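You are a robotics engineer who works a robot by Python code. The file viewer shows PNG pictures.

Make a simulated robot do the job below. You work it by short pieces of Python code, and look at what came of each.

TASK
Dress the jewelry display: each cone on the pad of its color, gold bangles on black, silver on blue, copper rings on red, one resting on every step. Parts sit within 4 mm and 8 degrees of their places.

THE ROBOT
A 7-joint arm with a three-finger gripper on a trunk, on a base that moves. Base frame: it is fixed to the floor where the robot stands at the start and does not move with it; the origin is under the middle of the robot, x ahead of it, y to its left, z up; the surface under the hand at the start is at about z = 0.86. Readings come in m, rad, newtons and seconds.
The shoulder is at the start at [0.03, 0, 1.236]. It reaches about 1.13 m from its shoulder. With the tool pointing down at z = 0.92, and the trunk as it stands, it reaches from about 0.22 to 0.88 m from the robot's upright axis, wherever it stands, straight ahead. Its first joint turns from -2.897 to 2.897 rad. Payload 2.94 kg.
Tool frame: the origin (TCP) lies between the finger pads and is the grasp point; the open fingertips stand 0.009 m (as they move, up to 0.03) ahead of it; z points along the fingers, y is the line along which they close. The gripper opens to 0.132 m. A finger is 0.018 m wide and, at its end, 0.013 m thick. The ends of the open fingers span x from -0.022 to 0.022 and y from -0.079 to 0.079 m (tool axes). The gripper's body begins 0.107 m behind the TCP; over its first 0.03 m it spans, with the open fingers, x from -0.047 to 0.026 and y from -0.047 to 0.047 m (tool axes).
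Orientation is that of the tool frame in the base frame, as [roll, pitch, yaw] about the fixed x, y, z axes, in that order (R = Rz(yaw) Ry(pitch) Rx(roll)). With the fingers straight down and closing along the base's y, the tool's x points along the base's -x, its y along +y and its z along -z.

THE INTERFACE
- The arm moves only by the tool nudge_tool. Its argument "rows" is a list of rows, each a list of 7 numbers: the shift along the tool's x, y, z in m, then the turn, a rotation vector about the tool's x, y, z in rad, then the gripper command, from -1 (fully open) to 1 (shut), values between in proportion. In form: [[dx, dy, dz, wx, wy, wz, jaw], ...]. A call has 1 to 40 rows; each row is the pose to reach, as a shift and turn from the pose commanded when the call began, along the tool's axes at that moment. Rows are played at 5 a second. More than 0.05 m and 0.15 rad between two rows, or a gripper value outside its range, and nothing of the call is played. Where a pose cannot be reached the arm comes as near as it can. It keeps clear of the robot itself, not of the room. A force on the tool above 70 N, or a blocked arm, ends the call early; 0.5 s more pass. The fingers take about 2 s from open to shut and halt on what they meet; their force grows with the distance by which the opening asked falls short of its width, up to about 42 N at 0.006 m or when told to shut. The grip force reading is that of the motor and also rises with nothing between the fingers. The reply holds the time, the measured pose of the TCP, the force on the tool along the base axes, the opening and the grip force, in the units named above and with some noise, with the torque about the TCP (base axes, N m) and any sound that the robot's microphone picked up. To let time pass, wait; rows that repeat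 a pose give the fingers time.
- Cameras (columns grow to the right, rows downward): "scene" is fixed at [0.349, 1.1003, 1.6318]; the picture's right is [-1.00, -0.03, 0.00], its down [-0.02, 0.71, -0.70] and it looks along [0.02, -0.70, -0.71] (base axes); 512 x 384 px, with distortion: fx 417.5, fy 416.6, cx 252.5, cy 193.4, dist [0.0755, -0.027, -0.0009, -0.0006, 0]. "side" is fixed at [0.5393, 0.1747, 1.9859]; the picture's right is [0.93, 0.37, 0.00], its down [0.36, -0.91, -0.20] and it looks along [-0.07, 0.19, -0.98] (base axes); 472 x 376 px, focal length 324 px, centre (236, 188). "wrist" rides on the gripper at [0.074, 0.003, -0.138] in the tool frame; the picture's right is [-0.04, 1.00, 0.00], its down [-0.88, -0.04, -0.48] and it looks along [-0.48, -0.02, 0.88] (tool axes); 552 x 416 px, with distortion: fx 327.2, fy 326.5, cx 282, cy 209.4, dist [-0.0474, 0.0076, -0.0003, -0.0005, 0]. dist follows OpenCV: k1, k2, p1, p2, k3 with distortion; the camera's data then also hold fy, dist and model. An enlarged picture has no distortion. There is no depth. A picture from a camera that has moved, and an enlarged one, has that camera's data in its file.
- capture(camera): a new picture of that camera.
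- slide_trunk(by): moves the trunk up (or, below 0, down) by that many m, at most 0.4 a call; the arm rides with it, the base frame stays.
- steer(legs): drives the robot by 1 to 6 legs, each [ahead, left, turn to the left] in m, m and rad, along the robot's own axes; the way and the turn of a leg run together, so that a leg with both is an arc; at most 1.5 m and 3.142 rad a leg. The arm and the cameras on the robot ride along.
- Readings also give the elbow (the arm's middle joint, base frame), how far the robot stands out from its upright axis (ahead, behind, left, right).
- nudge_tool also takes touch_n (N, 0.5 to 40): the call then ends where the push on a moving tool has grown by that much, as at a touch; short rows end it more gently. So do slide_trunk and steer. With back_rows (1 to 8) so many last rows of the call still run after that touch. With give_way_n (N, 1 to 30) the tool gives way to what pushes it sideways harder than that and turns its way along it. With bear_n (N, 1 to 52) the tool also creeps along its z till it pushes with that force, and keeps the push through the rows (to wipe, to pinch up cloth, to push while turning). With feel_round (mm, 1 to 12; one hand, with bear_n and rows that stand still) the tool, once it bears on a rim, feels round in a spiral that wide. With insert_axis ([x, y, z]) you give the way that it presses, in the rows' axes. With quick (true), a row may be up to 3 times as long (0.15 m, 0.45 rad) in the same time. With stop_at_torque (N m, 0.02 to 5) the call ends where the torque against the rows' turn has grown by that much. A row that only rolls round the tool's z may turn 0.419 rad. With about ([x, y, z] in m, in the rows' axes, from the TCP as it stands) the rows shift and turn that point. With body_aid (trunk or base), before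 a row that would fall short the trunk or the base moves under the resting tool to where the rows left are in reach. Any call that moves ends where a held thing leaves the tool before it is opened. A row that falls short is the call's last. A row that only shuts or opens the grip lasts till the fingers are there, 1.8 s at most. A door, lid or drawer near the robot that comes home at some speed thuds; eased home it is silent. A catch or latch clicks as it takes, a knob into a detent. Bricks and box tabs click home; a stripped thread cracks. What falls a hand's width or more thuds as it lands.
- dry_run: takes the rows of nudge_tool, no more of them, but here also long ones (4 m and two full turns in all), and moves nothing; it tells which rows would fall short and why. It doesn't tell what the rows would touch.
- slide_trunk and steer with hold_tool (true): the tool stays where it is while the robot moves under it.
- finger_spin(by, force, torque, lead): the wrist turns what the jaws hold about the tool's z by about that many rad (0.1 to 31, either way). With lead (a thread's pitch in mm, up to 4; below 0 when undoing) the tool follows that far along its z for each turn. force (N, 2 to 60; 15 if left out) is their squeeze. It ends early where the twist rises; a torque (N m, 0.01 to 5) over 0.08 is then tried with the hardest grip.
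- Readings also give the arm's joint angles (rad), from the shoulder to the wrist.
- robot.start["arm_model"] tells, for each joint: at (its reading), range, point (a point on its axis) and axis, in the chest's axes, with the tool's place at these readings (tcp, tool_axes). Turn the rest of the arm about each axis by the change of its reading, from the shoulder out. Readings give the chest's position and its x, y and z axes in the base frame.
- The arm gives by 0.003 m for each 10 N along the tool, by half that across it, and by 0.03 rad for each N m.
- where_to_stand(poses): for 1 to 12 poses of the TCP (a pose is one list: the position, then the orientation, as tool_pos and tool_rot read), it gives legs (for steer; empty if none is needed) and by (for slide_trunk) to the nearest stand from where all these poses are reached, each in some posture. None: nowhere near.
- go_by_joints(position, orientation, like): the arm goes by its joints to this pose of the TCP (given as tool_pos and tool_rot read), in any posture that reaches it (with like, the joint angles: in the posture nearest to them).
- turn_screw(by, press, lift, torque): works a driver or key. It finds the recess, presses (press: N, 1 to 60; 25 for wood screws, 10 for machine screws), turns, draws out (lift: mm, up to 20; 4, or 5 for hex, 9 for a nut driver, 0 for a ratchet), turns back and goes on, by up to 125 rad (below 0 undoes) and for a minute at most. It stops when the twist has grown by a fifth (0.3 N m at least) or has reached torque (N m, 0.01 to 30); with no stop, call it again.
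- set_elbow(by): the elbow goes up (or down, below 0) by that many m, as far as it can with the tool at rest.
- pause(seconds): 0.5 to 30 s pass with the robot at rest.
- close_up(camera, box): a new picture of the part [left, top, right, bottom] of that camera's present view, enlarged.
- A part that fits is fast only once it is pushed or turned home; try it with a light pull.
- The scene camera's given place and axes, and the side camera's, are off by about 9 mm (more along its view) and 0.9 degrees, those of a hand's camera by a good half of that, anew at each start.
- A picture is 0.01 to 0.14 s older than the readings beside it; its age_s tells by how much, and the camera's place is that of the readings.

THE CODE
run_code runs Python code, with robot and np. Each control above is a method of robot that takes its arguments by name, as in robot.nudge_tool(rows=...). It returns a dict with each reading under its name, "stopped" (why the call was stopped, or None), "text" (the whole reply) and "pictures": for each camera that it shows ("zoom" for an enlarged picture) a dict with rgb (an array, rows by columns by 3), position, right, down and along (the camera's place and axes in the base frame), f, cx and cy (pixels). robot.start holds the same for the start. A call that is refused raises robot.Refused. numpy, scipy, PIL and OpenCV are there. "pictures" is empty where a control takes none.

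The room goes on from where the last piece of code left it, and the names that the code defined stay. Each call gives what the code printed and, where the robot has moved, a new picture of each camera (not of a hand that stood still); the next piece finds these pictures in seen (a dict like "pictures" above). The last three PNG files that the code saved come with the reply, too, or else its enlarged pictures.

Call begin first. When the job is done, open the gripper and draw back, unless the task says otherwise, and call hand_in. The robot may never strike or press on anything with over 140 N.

Request:
begin()

```text
The code runs in /workdir/runs/start0.
t: 0.0
tool_pos: [0.4528, 0.2104, 1.1936]
tool_rot: [-3.139, -0.002, -3.141]
ft_force: [0.0, -0.7, -0.4]
wrist_torque: [-0.02, 0.01, 0.01]
grip_width: 0.1319
finger_force: 0.1
joint angles: [-0.459, -0.044, 0.36, 1.84, 0.0, 0.983, 0.459]
elbow: [0.1183, 0.0449, 1.6587]
trunk travel left (down, up): [-0.3, 0.24]
robot x, y, heading: [0.0008, 0.0018, -0.002]
stands out: [0.516, 0.27, 0.298, 0.27]
chest position: [0.0039, 0.0037, 1.235]
chest axes: [[1.0, 0.0, -0.0031], [0.0, 1.0, -0.0023], [0.0031, 0.0023, 1.0]]
at 0 s; pictures: scene, wrist, side
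```

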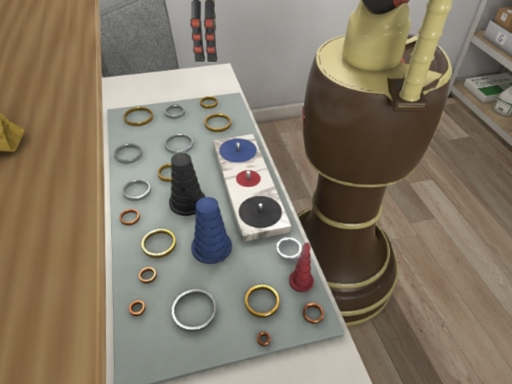

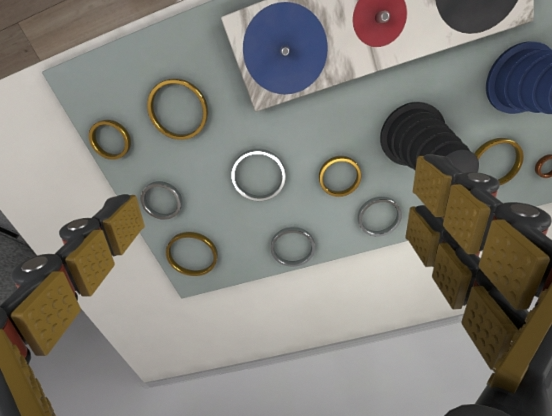

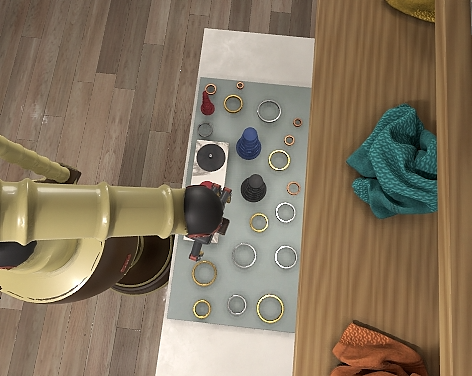

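```python
print(robot.start.keys())
for k,v in robot.start.items():
    if k!='pictures': print(k, v)
for k,v in robot.start['pictures'].items():
    print(k, {a:b for a,b in v.items() if a!='rgb'})
from PIL import Image
r=robot.close_up(camera='scene', box=[90,80,360,384])
Image.fromarray(r['pictures']['zoom']['rgb']).save('a.png')
print(r['pictures']['zoom']['rgb'].shape, {a:b for a,b in r['pictures']['zoom'].items() if a!='rgb'})
r=robot.close_up(camera='side', box=[170,70,320,200])
Image.fromarray(r['pictures']['zoom']['rgb']).save('b.png')
r=robot.close_up(camera='side', box=[170,190,320,340])
Image.fromarray(r['pictures']['zoom']['rgb']).save('c.png')
```

```text
dict_keys(['stopped', 'text', 't', 'tool_pos', 'tool_rot', 'ft_force', 'wrist_torque', 'grip_width', 'finger_force', 'joint angles', 'elbow', 'trunk travel left (down, up)', 'robot x, y, heading', 'stands out', 'chest position', 'chest axes', 'pictures', 'arm_model'])
stopped None
text t: 0.0
tool_pos: [0.4528, 0.2104, 1.1936]
tool_rot: [-3.139, -0.002, -3.141]
ft_force: [0.0, -0.7, -0.4]
wrist_torque: [-0.02, 0.01, 0.01]
grip_width: 0.1319
finger_force: 0.1
joint angles: [-0.459, -0.044, 0.36, 1.84, 0.0, 0.983, 0.459]
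elbow: [0.1183, 0.0449, 1.6587]
trunk travel left (down, up): [-0.3, 0.24]
robot x, y, heading: [0.0008, 0.0018, -0.002]
stands out: [0.516, 0.27, 0.298, 0.27]
chest position: [0.0039, 0.0037, 1.235]
chest axes: [[1.0, 0.0, -0.0031], [0.0, 1.0, -0.0023], [0.0031, 0.0023, 1.0]]
t 0.0
tool_pos [0.4528, 0.2104, 1.1936]
tool_rot [-3.139, -0.002, -3.141]
ft_force [0.0, -0.7, -0.4]
wrist_torque [-0.02, 0.01, 0.01]
grip_width 0.1319
finger_force 0.1
joint angles [-0.459, -0.044, 0.36, 1.84, 0.0, 0.983, 0.459]
elbow [0.1183, 0.0449, 1.6587]
trunk travel left (down, up) [-0.3, 0.24]
robot x, y, heading [0.0008, 0.0018, -0.002]
stands out [0.516, 0.27, 0.298, 0.27]
chest position [0.0039, 0.0037, 1.235]
chest axes [[1.0, 0.0, -0.0031], [0.0, 1.0, -0.0023], [0.0031, 0.0023, 1.0]]
arm_model {'at': [-0.4585, -0.04294, 0.35989, 1.83993, 0.00017, 0.98245, 0.45832], 'range': [[-2.86234, 2.86234], [-1.46608, 2.05949], [-0.45379, 1.65806], [0.03491, 2.56563], [-2.86234, 2.86234], [-2.00713, 2.00713], [-3.00197, 3.00197]], 'point': [[0.0267, -0.0024, -0.1768], [0.0261, -0.0028, 0.0012], [0.0168, -0.0075, 0.2245], [0.1141, 0.0403, 0.4244], [0.2335, 0.0993, 0.3865], [0.4438, 0.2032, 0.2322], [0.4441, 0.2034, 0.1622]], 'axis': [[0.0031, 0.0023, -1.0], [-0.4426, 0.8967, 0.0006], [-0.4426, 0.8967, 0.0006], [-0.4426, 0.8967, 0.0006], [0.7489, 0.37, -0.5499], [-0.4425, 0.8968, 0.0008], [0.0052, 0.0035, -1.0]], 'slides': [False, False, False, False, False, False, False], 'tcp': [0.4452, 0.2041, -0.0358], 'tool_axes': [[-1.0, -0.0001, -0.0052], [-0.0001, 1.0, 0.0035], [0.0052, 0.0035, -1.0]]}
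scene {'position': array([0.349 , 1.1003, 1.6318]), 'right': array([-0.9996, -0.0268,  0.    ]), 'down': array([-0.0191,  0.712 , -0.702 ]), 'along': array([ 0.0188, -0.7017, -0.7122]), 'f': 417.5, 'cx': 252.5, 'cy': 193.4, 'fy': 416.6, 'dist': array([ 0.0755, -0.027 , -0.0009, -0.0006,  0.    ]), 'model': 'radial', 'age_s': 0.087}
wrist {'position': array([0.3796, 0.2127, 1.3325]), 'right': array([4.250e-02, 9.991e-01, 3.000e-04]), 'down': array([ 0.8796, -0.0377,  0.4742]), 'along': array([ 0.4738, -0.0198, -0.8804]), 'f': 327.2, 'cx': 282.0, 'cy': 209.4, 'fy': 326.5, 'dist': array([-0.0474,  0.0076, -0.0003, -0.0005,  0.    ]), 'model': 'radial', 'age_s': 0.032}
side {'position': array([0.5393, 0.1747, 1.9859]), 'right': array([0.9296, 0.3686, 0.    ]), 'down': array([ 0.3611, -0.9108, -0.2002]), 'along': array([-0.0738,  0.1861, -0.9798]), 'f': 324.2, 'cx': 236.0, 'cy': 188.0, 'age_s': 0.097}
(384, 512, 3) {'position': array([0.349 , 1.1003, 1.6318]), 'right': array([-0.9996, -0.0268,  0.    ]), 'down': array([-0.0191,  0.712 , -0.702 ]), 'along': array([ 0.0188, -0.7017, -0.7122]), 'f': 531.9, 'cx': 290.1, 'cy': 143.7, 'age_s': 0.087}
at 0 s; pictures: a.png, b.png, c.png
```

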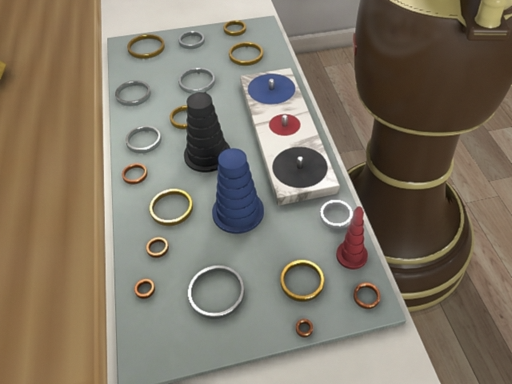

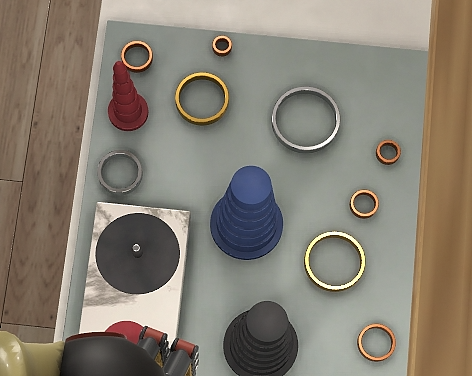

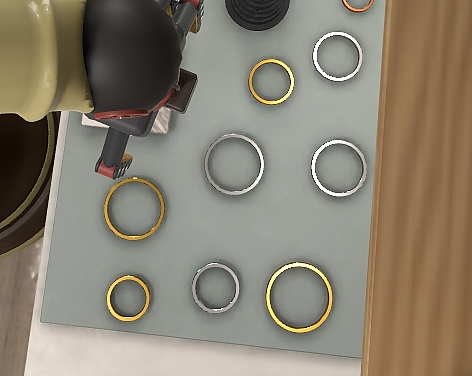

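```python
import cv2
def save(r,name,cam='zoom',scale=1):
    im=r['pictures'][cam]['rgb'] if 'pictures' in r else r['rgb']
    if scale!=1: im=cv2.resize(im,None,fx=scale,fy=scale,interpolation=cv2.INTER_CUBIC)
    Image.fromarray(im).save(name)
z1=robot.close_up(camera='scene', box=[140,145,260,270]); save(z1,'a.png',scale=2)
z2=robot.close_up(camera='scene', box=[255,232,345,300]); save(z2,'b.png',scale=2)
z3=robot.close_up(camera='scene', box=[200,130,320,245]); save(z3,'c.png',scale=2)
```

```text
at 0 s; pictures: a.png, b.png, c.png
```

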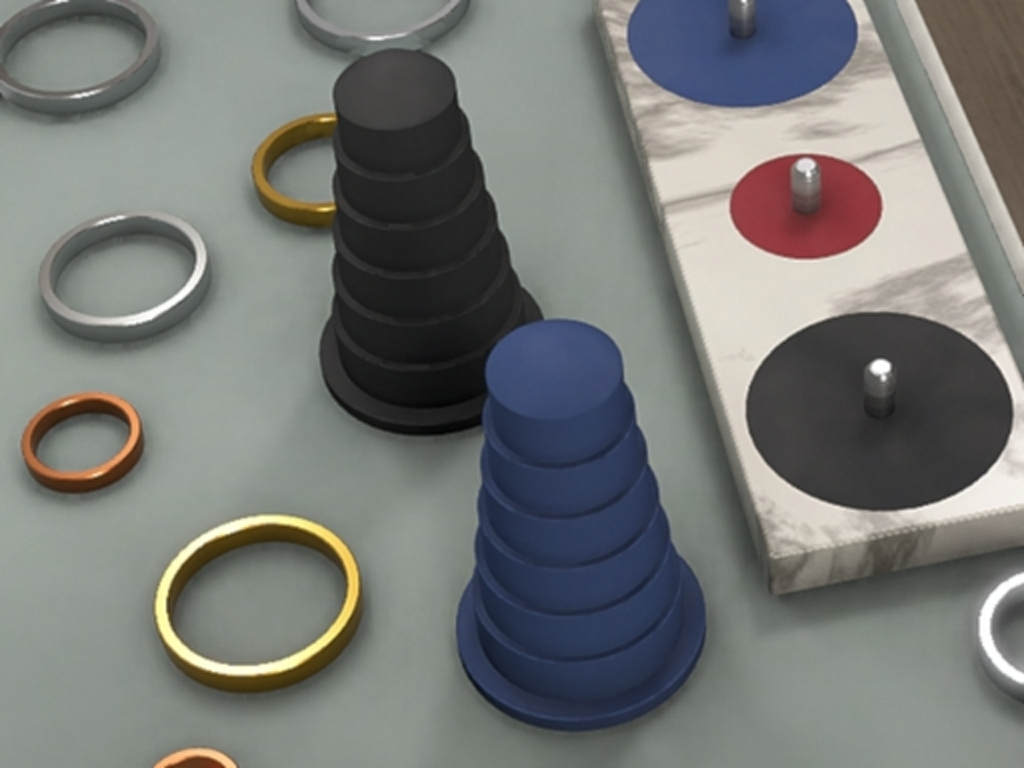

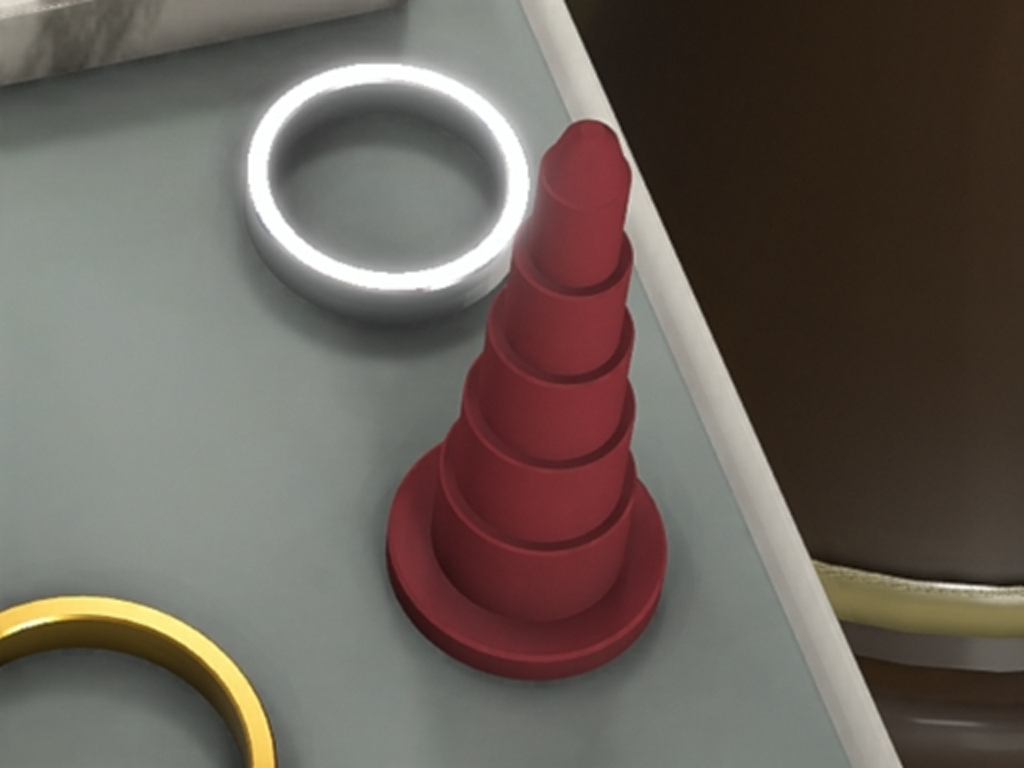

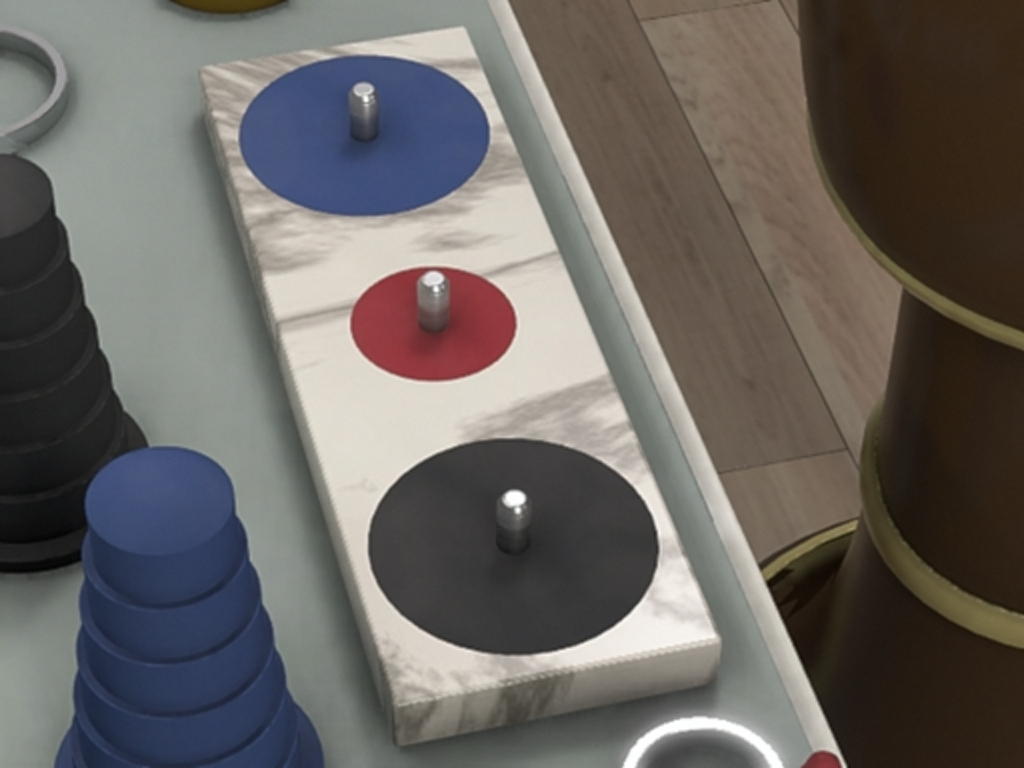

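```python
from scipy.spatial.transform import Rotation as Rot
from scipy.optimize import least_squares
np.set_printoptions(precision=4,suppress=True,linewidth=160)
def Kof(p): return np.array([[p['f'],0,p['cx']],[0,p.get('fy',p['f']),p['cy']],[0,0,1.]])
def Dof(p): return np.array(p.get('dist',np.zeros(5)),float)
def Rc(p): return np.array([p['right'],p['down'],p['along']]).T
def ray(p,uv):
    uv=np.array(uv,float).reshape(-1,1,2)
    n=cv2.undistortPoints(uv,Kof(p),Dof(p)).reshape(-1,2)
    d=np.c_[n,np.ones(len(n))]@Rc(p).T
    return d/np.linalg.norm(d,axis=1,keepdims=True)
def onz(p,uv,z):
    d=ray(p,uv); o=np.array(p['position'])
    return o+d*((z-o[2])/d[:,2])[:,None]
def proj(p,X):
    X=np.array(X,float).reshape(-1,3)
    c=(X-p['position'])@Rc(p)
    x=c[:,0]/c[:,2]; y=c[:,1]/c[:,2]
    k1,k2,p1,p2,k3=Dof(p); r2=x*x+y*y
    s=1+k1*r2+k2*r2*r2+k3*r2**3
    xd=x*s+2*p1*x*y+p2*(r2+2*x*x); yd=y*s+p1*(r2+2*y*y)+2*p2*x*y
    K=Kof(p)
    return np.c_[K[0,0]*xd+K[0,2],K[1,1]*yd+K[1,2]]
def tri(obs):
    A=np.zeros((3,3));b=np.zeros(3)
    for p,uv in obs:
        d=ray(p,uv)[0];M=np.eye(3)-np.outer(d,d);A+=M;b+=M@p['position']
    return np.linalg.solve(A,b)
P0=robot.start['pictures']
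items={'g_a':((138,116),(270,308),(192,253)),'g_b':((208,102),(202,309),(110,139)),'g_c':((218,122),(204,273),(178,108)),
'g_d':((170,172),(259,222),(340,175)),'g_e':((158,242),(279,160),(497,160)),'g_f':((262,300),(233,103),None),
's_a':((175,111),(237,304),(162,200)),'s_b':((179,144),(244,255),(258,175)),'s_c':((128,153),(286,256),(293,245)),'s_d':((136,189),(286,212),(379,215)),
's_e':((289,247),(206,129),None),'s_f':((194,309),(269,111),None),
'c_a':((130,217),(293,188),None),'c_b':((147,274),(289,140),None),'c_c':((137,308),(297,122),None),'c_d':((263,339),(241,85),None),'c_e':((313,313),(211,89),None),
'blacktop':((181,159),(256,181),None),'bluetop':((207,205),(250,133),None),'redtop':((307,245),(205,93),None),
'pinblack':((261,205),(211,155),None),'pinred':((248,172),None,(384,16)),'pinblue':((237,143),None,(285,50))}
for k,(a,b,c) in items.items():
    obs=[(P0[n],u) for n,u in zip(['scene','side','wrist'],(a,b,c)) if u]
    print(k,tri(obs),[onz(p,u,0.865)[0][:2] for p,u in obs])
print('counter edge',tri([(P0['scene'],(101,100)),(P0['side'],(296,330))]))
print('mat corners',tri([(P0['scene'],(241,93)),(P0['side'],(167,319)),(P0['wrist'],(43,71))]),tri([(P0['scene'],(107,109)),(P0['wrist'],(182,297))]),tri([(P0['scene'],(344,334)),(P0['side'],(200,77))]))
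for i in range(3):
    r=robot.pause(seconds=0.5); print(r['tool_pos'],r['tool_rot'],r['ft_force'])
print(r['text'])
```

```text
g_a [0.7081 0.0527 0.8871] [array([0.7358, 0.0144]), array([0.7067, 0.0552]), array([0.7116, 0.0406])]
g_b [ 0.5051 -0.0266  0.8944] [array([ 0.5259, -0.0716]), array([ 0.5005, -0.0299]), array([ 0.5025, -0.0458])]
g_c [0.4671 0.0774 0.8946] [array([0.4841, 0.0372]), array([0.4623, 0.078 ]), array([0.4635, 0.0636])]
g_d [0.5755 0.2968 0.8865] [array([0.5946, 0.2694]), array([0.5729, 0.3054]), array([0.5748, 0.2939])]
g_e [0.563  0.5284 0.8853] [array([0.5825, 0.5081]), array([0.5606, 0.54  ]), array([0.5593, 0.5349])]
g_f [0.3367 0.67   0.8977] [array([0.3415, 0.6521]), array([0.3253, 0.6842])]
s_a [0.6027 0.0263 0.8925] [array([ 0.6254, -0.017 ]), array([0.6014, 0.0269]), array([0.6058, 0.0102])]
s_b [0.5693 0.1765 0.8859] [array([0.5883, 0.1485]), array([0.5654, 0.1823]), array([0.5695, 0.1679])]
s_c [0.7002 0.2244 0.885 ] [array([0.7253, 0.1937]), array([0.6987, 0.2316]), array([0.7019, 0.2182])]
s_d [0.6492 0.3626 0.8843] [array([0.6712, 0.337 ]), array([0.6478, 0.3725]), array([0.6485, 0.3612])]
s_e [0.282  0.5407 0.8997] [array([0.2812, 0.5149]), array([0.2713, 0.5522])]
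s_f [0.4682 0.691  0.8946] [array([0.4782, 0.6756]), array([0.4612, 0.7037])]
c_a [0.6459 0.4567 0.8928] [array([0.6642, 0.4335]), array([0.6418, 0.4617])]
c_b [0.5737 0.6141 0.8956] [array([0.5896, 0.5951]), array([0.5684, 0.6244])]
c_c [0.5775 0.6899 0.8931] [array([0.5928, 0.6755]), array([0.5722, 0.701 ])]
c_d [0.3355 0.7482 0.8947] [array([0.3387, 0.7349]), array([0.3262, 0.7634])]
c_e [0.2394 0.6929 0.8938] [array([0.2393, 0.678 ]), array([0.2272, 0.7064])]
blacktop [0.5205 0.4006 1.0267] [array([0.5728, 0.2148]), array([0.5114, 0.4373])]
bluetop [0.4486 0.5374 1.0266] [array([0.4822, 0.3888]), array([0.4268, 0.5972])]
redtop [0.2574 0.618  1.0085] [array([0.2398, 0.508 ]), array([0.2126, 0.683 ])]
pinblack [0.3434 0.4494 0.935 ] [array([0.3468, 0.3852]), array([0.3264, 0.4672])]
pinred [0.3725 0.3259 0.9229] [array([0.3836, 0.2634]), array([0.3618, 0.3414])]
pinblue [0.4043 0.2161 0.9267] [array([0.4201, 0.1388]), array([0.3964, 0.2161])]
counter edge [0.808  0.0368 0.9347]
mat corners [ 0.4102 -0.0955  0.8867] [ 0.8264 -0.0017  0.8676] [0.1815 0.7276 0.8832]
[0.4531, 0.2106, 1.194] [-3.139, -0.002, -3.141] [-0.7, -0.2, 0.5]
[0.453, 0.2106, 1.194] [-3.139, -0.002, -3.141] [0.2, 0.7, 0.4]
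[0.4531, 0.2106, 1.194] [-3.139, -0.002, -3.141] [1.3, 0.1, 0.1]
t: 1.5
tool_pos: [0.4531, 0.2106, 1.194]
tool_rot: [-3.139, -0.002, -3.141]
ft_force: [1.3, 0.1, 0.1]
mean force: [-0.01, 0.17, 0.13]
wrist_torque: [0.0, 0.01, -0.03]
grip_width: 0.1319
finger_force: 0.1
joint angles: [-0.459, -0.042, 0.36, 1.838, 0.0, 0.984, 0.459]
elbow: [0.1173, 0.0458, 1.6601]
trunk travel left (down, up): [-0.3, 0.24]
robot x, y, heading: [0.0008, 0.0018, -0.002]
stands out: [0.516, 0.27, 0.298, 0.27]
chest position: [0.0039, 0.0037, 1.235]
chest axes: [[1.0, 0.0, -0.0031], [0.0, 1.0, -0.0023], [0.0031, 0.0023, 1.0]]
at 2 s; pictures: scene, wrist, side
```

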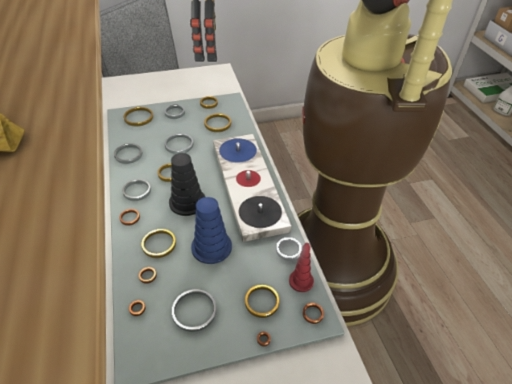

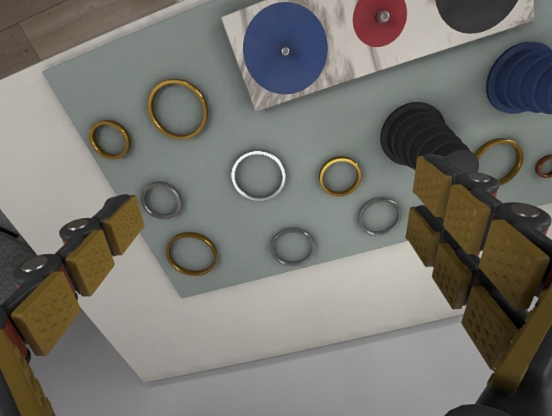

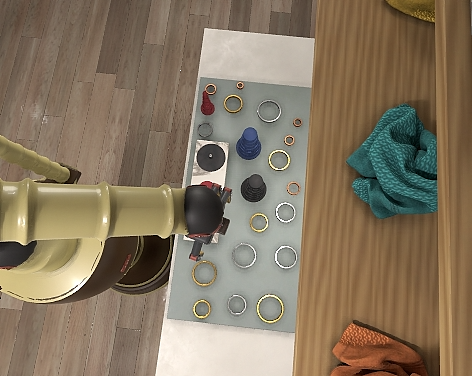

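```python
def plane(p,a,b):
    d=ray(p,[a,b]); n=np.cross(d[0],d[1]); n/=np.linalg.norm(n); return n,n@p['position']
n1,d1=plane(P0['scene'],(99,2),(107,380)); n2,d2=plane(P0['side'],(318,2),(294,374))
for y in (-0.1,0.2,0.5,0.8):
    print(np.linalg.solve(np.array([n1,n2,[0,1,0]]),[d1,d2,y]))
print(onz(P0['wrist'],[(147,381),(460,316),(182,297),(400,242),(43,71)],0.87))
save(P0['side'],'a.png',scale=2); save(P0['scene'],'b.png',scale=2); save(P0['wrist'],'c.png',scale=2)
```

```text
[ 0.6411 -0.1     1.862 ]
[0.5779 0.2    1.7631]
[0.5147 0.5    1.6642]
[0.4515 0.8    1.5654]
[[ 1.0651 -0.1275  0.87  ]
 [ 0.8857  0.547   0.87  ]
 [ 0.8091  0.0051  0.87  ]
 [ 0.7005  0.4012  0.87  ]
 [ 0.404  -0.1086  0.87  ]]
at 2 s; pictures: a.png, b.png, c.png
```

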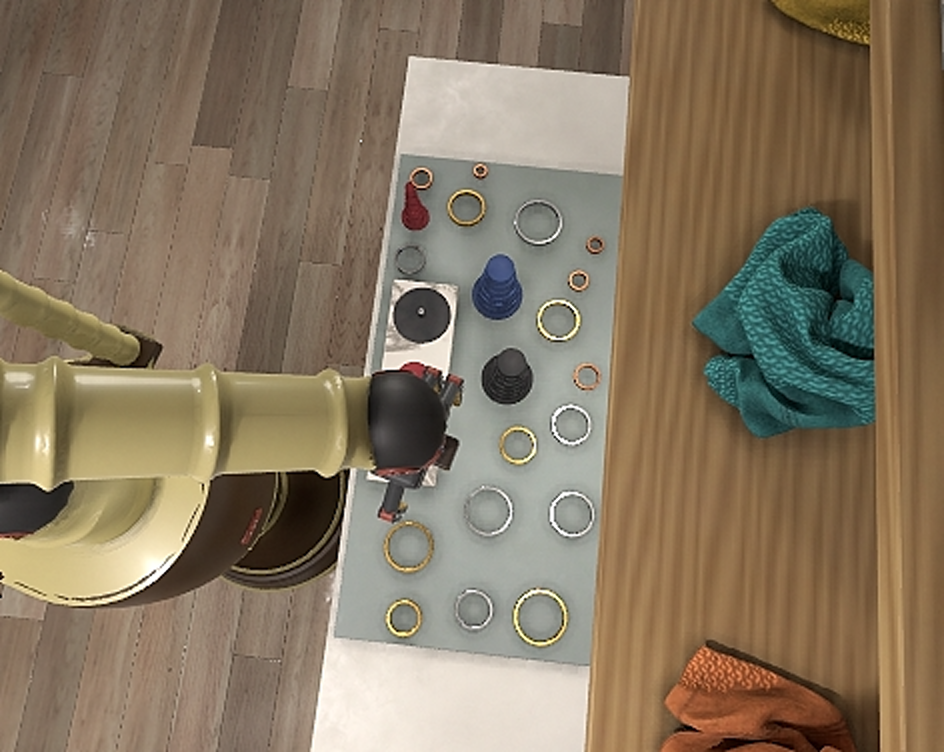

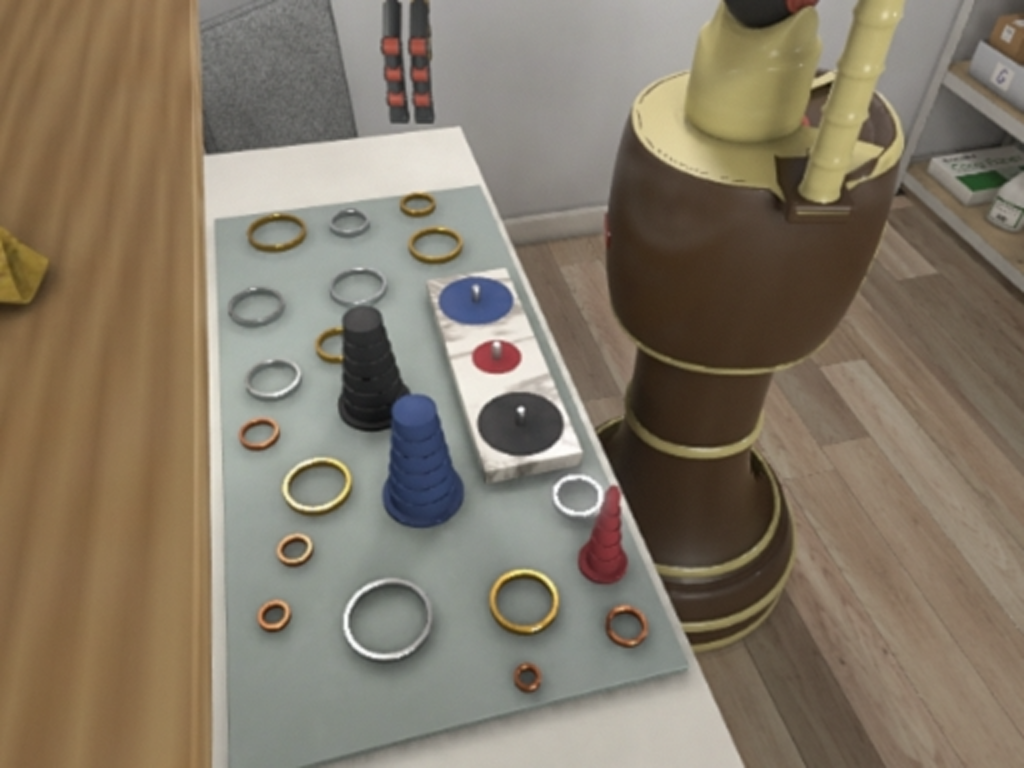

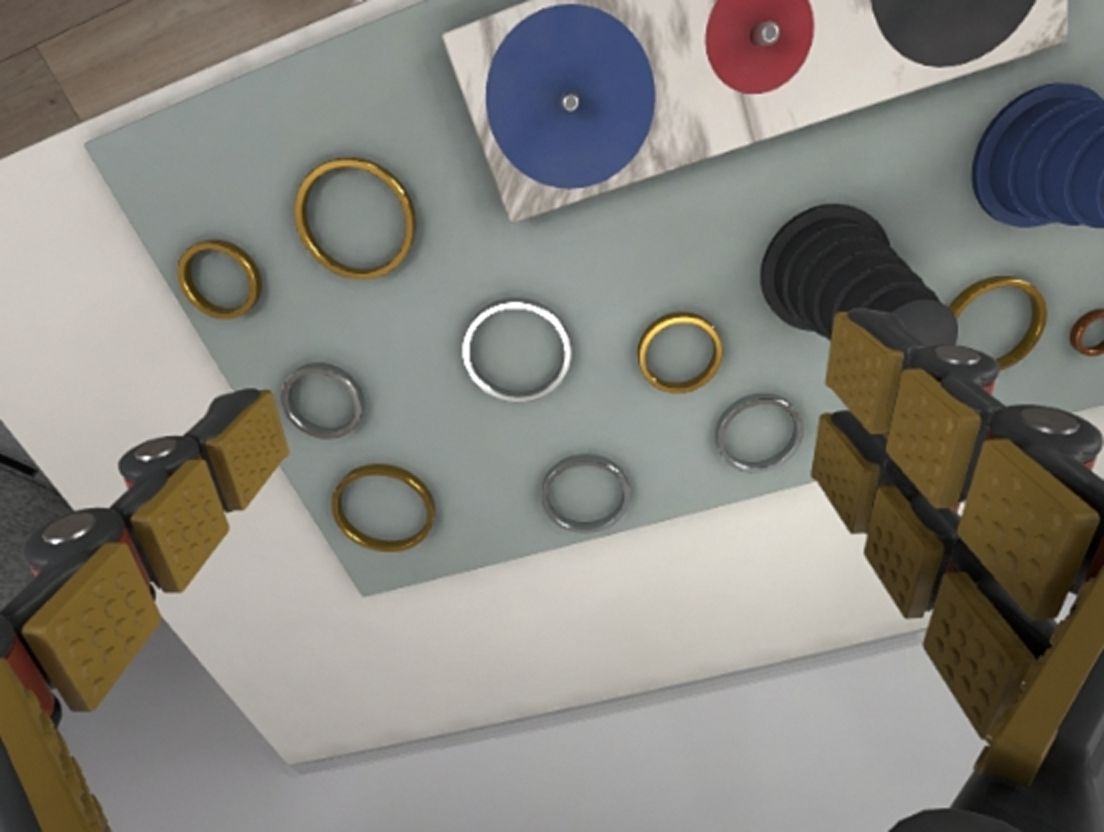

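```python
S={'r':r,'jaw':-1.0}
def upd(r):
    if 'tool_pos' in r: S['r']=r
    return r
def pose(r=None):
    r=r or S['r']
    return np.array(r['tool_pos'],float),Rot.from_euler('xyz',r['tool_rot']).as_matrix()
def jawof(w): return float(np.clip(1-2*w/0.132,-1,1))
R0=np.diag([-1.,1,-1])
def Rd(yaw_deg=0,pitch_deg=0,roll_deg=0):
    # fingers down, turned about the vertical by yaw; pitch>0 tips the fingers away from the camera side (forward)
    return Rot.from_euler('z',yaw_deg,degrees=True).as_matrix()@Rot.from_euler('y',-pitch_deg,degrees=True).as_matrix()@Rot.from_euler('x',roll_deg,degrees=True).as_matrix()@R0
def mkrows(p,R,step=0.03,astep=0.1,jaw=None,hold=0,start=None,ease=True):
    p0,Ra=start or pose()
    d=Ra.T@(np.array(p,float)-p0); w=Rot.from_matrix(Ra.T@R).as_rotvec()
    n=max(1,int(np.ceil(max(np.linalg.norm(d)/step,np.linalg.norm(w)/astep))))
    s=np.arange(1,n+1)/n
    if ease and n>=2:
        n+=2; v=np.ones(n); v[0]=v[-1]=0.35; 
        if n>5: v[1]=v[-2]=0.75
        s=np.cumsum(v)/v.sum()
    j=S['jaw'] if jaw is None else jaw
    rows=[[*(d*t),*(w*t),j] for t in s]
    rows+= [rows[-1]]*hold
    return [[float(x) for x in row] for row in rows]
def goto(p=None,R=None,step=0.03,astep=0.1,jaw=None,hold=0,ease=True,**kw):
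    p0,Ra=pose()
    p=p0 if p is None else np.array(p,float); R=Ra if R is None else R
    rows=mkrows(p,R,step,astep,jaw,hold,ease=ease)
    if len(rows)>40:
        pm=(p0+p)/2; Rm=Ra@Rot.from_rotvec(Rot.from_matrix(Ra.T@R).as_rotvec()/2).as_matrix()
        r=goto(pm,Rm,step,astep,jaw,0,ease,**kw)
        if r['stopped']: return r
        return goto(p,R,step,astep,jaw,hold,ease,**kw)
    if jaw is not None: S['jaw']=jaw
    r=upd(robot.nudge_tool(rows=rows,**kw))
    if r['stopped']: print('STOPPED:',r['stopped'])
    return r
def err(p,R):
    p0,Ra=pose(); return (np.array(p)-p0)*1000,np.degrees(Rot.from_matrix(R@Ra.T).as_rotvec())
pt=np.array([0.50,0.16,1.19]); Rt=Rd(15,45)
print(robot.dry_run(rows=mkrows(pt,Rt))['text'])
```

```text
every row is in reach
at 2 s; pictures: scene, wrist, side
```

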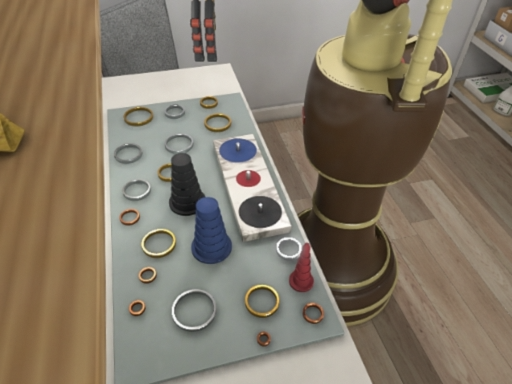

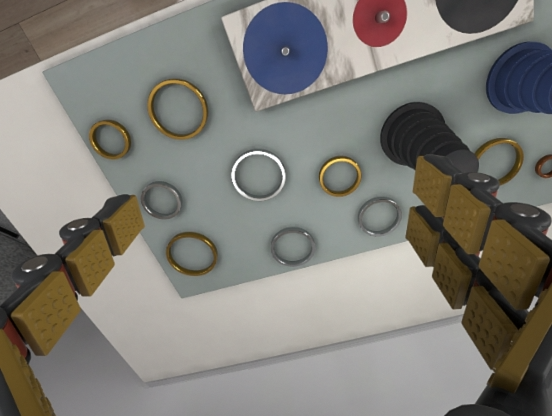

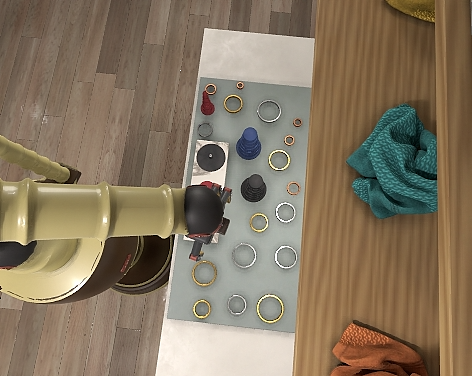

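```python
r=goto(pt,Rt); print(r['text']); print(err(pt,Rt)); shelfA=robot.capture(camera='wrist')['pictures']['wrist']
```

```text
t: 4.8
tool_pos: [0.4993, 0.1578, 1.1929]
tool_rot: [3.137, 0.786, -2.881]
ft_force: [-0.4, -1.1, 0.0]
wrist_torque: [-0.01, 0.03, 0.01]
grip_width: 0.1319
finger_force: 0.1
joint angles: [-0.358, -0.621, 0.867, 2.044, -0.773, 0.091, 0.84]
elbow: [-0.0041, -0.0108, 1.6268]
joints allow a turn about the tool's z of: [2.793, -5.76]
trunk travel left (down, up): [-0.3, 0.24]
robot x, y, heading: [0.0008, 0.0018, -0.002]
stands out: [0.531, 0.27, 0.292, 0.27]
chest position: [0.0026, 0.0011, 1.2351]
chest axes: [[1.0, 0.0, -0.0017], [0.0, 1.0, -0.0014], [0.0017, 0.0014, 1.0]]
(array([ 0.7,  2.2, -2.9]), array([-0.1886, -0.0147, -0.117 ]))
at 5 s; pictures: scene, wrist, side
```

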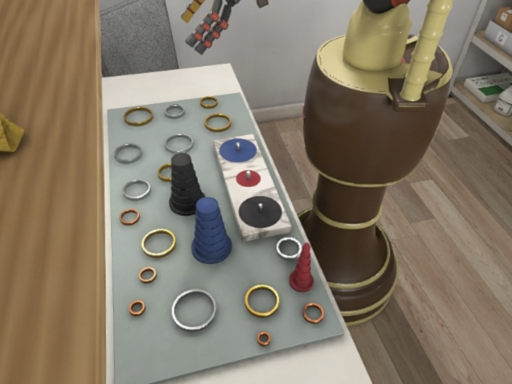

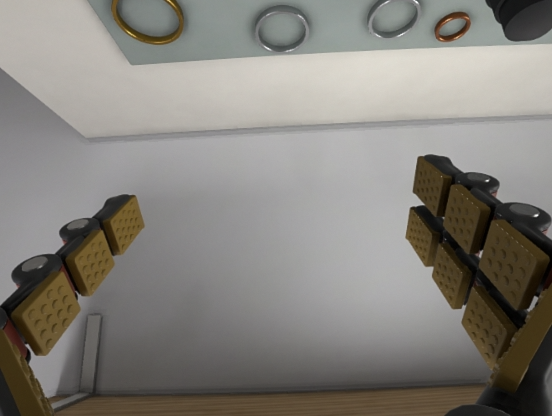

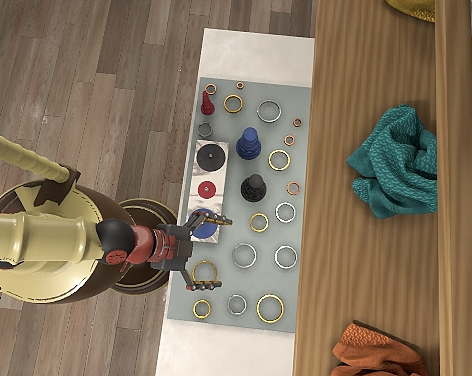

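```python
ang=np.radians(15.5); U=np.array([np.cos(ang),np.sin(ang),0]); V=np.array([-np.sin(ang),np.cos(ang),0])
for uv in [(100,394),(280,391),(480,385),(100,139),(280,130),(480,121)]:
    d=ray(shelfA,uv)[0]; o=shelfA['position']; t=(0.995-o@U)/(d@U); print(uv,o+t*d)
for z in (1.3,1.35,1.4,1.45):
    print(z,onz(P0['scene'],[(99,2),(107,380)],z)@U,onz(P0['side'],[(318,2),(294,374)],z)@U)
pt2=np.array([0.50,0.16,1.19]); Rt2=Rd(15,70)
print(robot.dry_run(rows=mkrows(pt2,Rt2))['text'])
```

```text
(100, 394) [ 1.0461 -0.0489  1.3787]
(280, 391) [0.9608 0.2587 1.3785]
(480, 385) [0.8687 0.5907 1.3828]
(100, 139) [ 1.0626 -0.1082  0.8712]
(280, 130) [0.9564 0.2747 0.8733]
(480, 121) [0.8411 0.6902 0.872 ]
1.3 [0.7155 0.7075] [0.7013 0.702 ]
1.35 [0.7027 0.6959] [0.6914 0.6921]
1.4 [0.6899 0.6843] [0.6816 0.6822]
1.45 [0.677  0.6726] [0.6718 0.6724]
every row is in reach
at 5 s; pictures: scene, wrist, side
```

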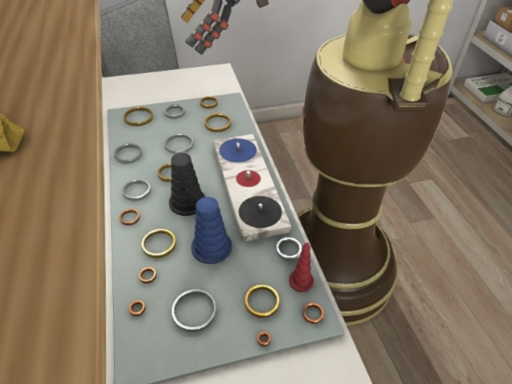

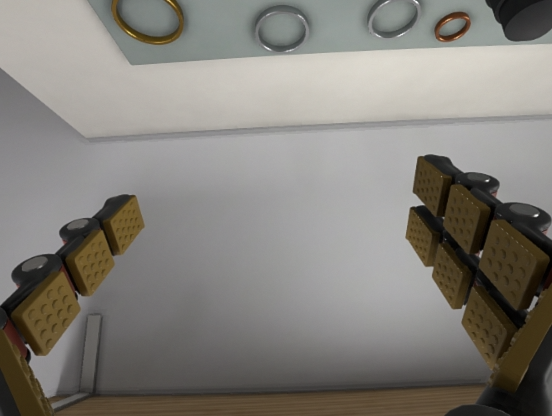

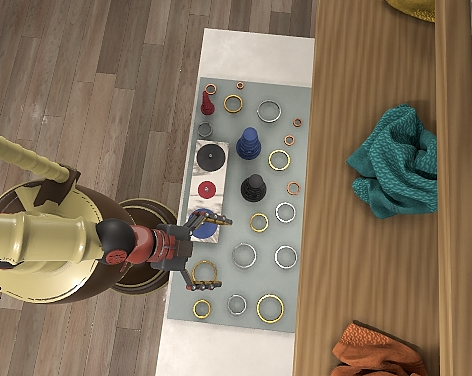

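```python
r=goto([0.45,0.13,1.17],Rd(0)); print(err([0.45,0.13,1.17],Rd(0)))
r=upd(robot.steer(legs=[[-0.064,0.231,0],[0,0,0.27]])); print(r['text'])
```

```text
(array([2.7, 1.1, 0.7]), array([0.1488, 0.1717, 0.1488]))
t: 10.7
tool_pos: [0.334, 0.4767, 1.1709]
tool_rot: [-3.139, 0.003, -2.873]
ft_force: [-0.5, -0.1, -0.2]
wrist_torque: [0.02, 0.02, -0.05]
grip_width: 0.1319
finger_force: 0.1
joint angles: [-0.298, 0.01, 0.19, 2.061, -0.003, 0.874, 0.302]
elbow: [0.0392, 0.289, 1.6711]
trunk travel left (down, up): [-0.3, 0.24]
robot x, y, heading: [-0.0644, 0.2333, 0.272]
stands out: [0.509, 0.274, 0.293, 0.27]
chest position: [-0.06, 0.2358, 1.2354]
chest axes: [[0.9636, 0.2674, -0.0033], [-0.2674, 0.9636, -0.0016], [0.0027, 0.0024, 1.0]]
at 11 s; pictures: scene, wrist, side
```

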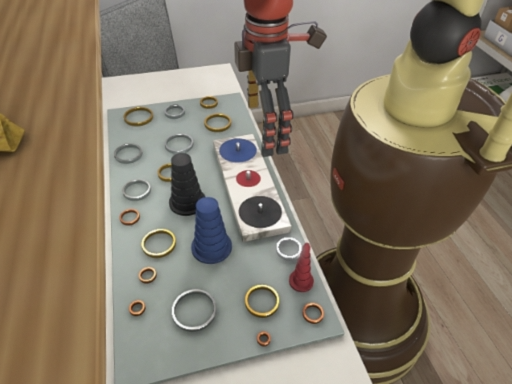

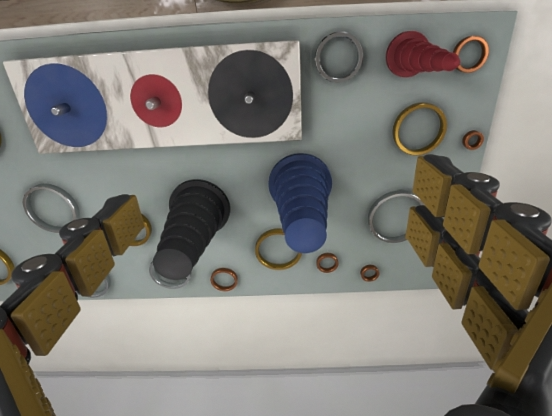

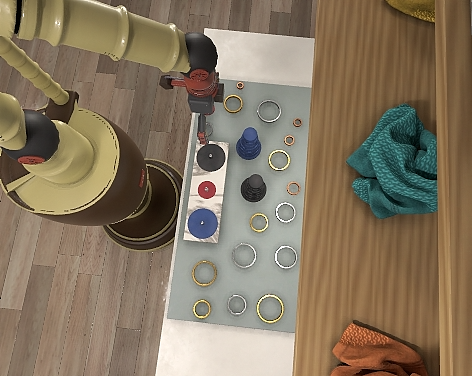

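```python
pt=np.array([0.36,0.60,1.12]); Rt=Rd(90)
r=goto(pt,Rt,astep=0.12); print(err(pt,Rt)); print(r['text'])
def grip(w=None,jaw=None,n=2):
    j=jawof(w) if jaw is None else jaw
    S['jaw']=j
    return upd(robot.nudge_tool(rows=[[0,0,0,0,0,0,j]]*n))
c=proj(P0['scene'],pose()[0]+[0,0,0.04])[0]; print(c)
box=[int(c[0]-80),int(c[1]-60),int(c[0]+80),int(c[1]+60)]
FG={}
for w in (0.132,0.10,0.08,0.06,0.04,0.02,0.0):
    r=grip(w); 
    z=robot.close_up(camera='scene',box=box)['pictures']['zoom']
    wv=robot.capture(camera='wrist')['pictures']['wrist']
    FG[w]=(r,z,wv); print(w,r['grip_width'],r['finger_force'],r['tool_pos'],r['t'])
ks=[0.132,0.10,0.08,0.06,0.04,0.02]
Image.fromarray(np.vstack([np.hstack([FG[k][1]['rgb'] for k in ks[:3]]),np.hstack([FG[k][1]['rgb'] for k in ks[3:]])])).save('a.png')
Image.fromarray(np.vstack([np.hstack([FG[k][2]['rgb'] for k in ks[:3]]),np.hstack([FG[k][2]['rgb'] for k in ks[3:]])])).save('b.png')
```

```text
(array([0.5, 1. , 1.8]), array([ 0.1718,  0.2059, -0.0459]))
t: 13.7
tool_pos: [0.3595, 0.599, 1.1182]
tool_rot: [-3.138, -0.003, -1.57]
ft_force: [0.4, 1.1, -0.9]
wrist_torque: [-0.04, 0.02, 0.0]
grip_width: 0.1319
finger_force: 0.1
joint angles: [-0.466, 0.246, 0.218, 1.834, -0.003, 0.838, -0.831]
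elbow: [0.105, 0.3692, 1.6327]
joints allow a turn about the tool's z of: [3.84, -2.094]
trunk travel left (down, up): [-0.3, 0.24]
robot x, y, heading: [-0.0644, 0.2333, 0.272]
stands out: [0.594, 0.274, 0.302, 0.27]
chest position: [-0.0603, 0.2374, 1.2342]
chest axes: [[0.9638, 0.2664, -0.0042], [-0.2664, 0.9638, -0.0028], [0.0033, 0.0038, 1.0]]
[254.2802 178.4928]
0.132 0.1319 0.1 [0.3593, 0.5989, 1.1184] 14.4
0.1 0.0998 0.0 [0.3592, 0.5993, 1.1186] 16.1
0.08 0.08 0.1 [0.3598, 0.601, 1.1194] 17.3
0.06 0.0599 0.0 [0.359, 0.5995, 1.1188] 18.5
0.04 0.0402 0.0 [0.359, 0.6011, 1.1179] 19.7
0.02 0.0202 0.1 [0.3597, 0.5988, 1.1183] 20.9
0.0 0.0 29.6 [0.3602, 0.6023, 1.1172] 22.1
at 22 s; pictures: scene, wrist, side, a.png, b.png
```

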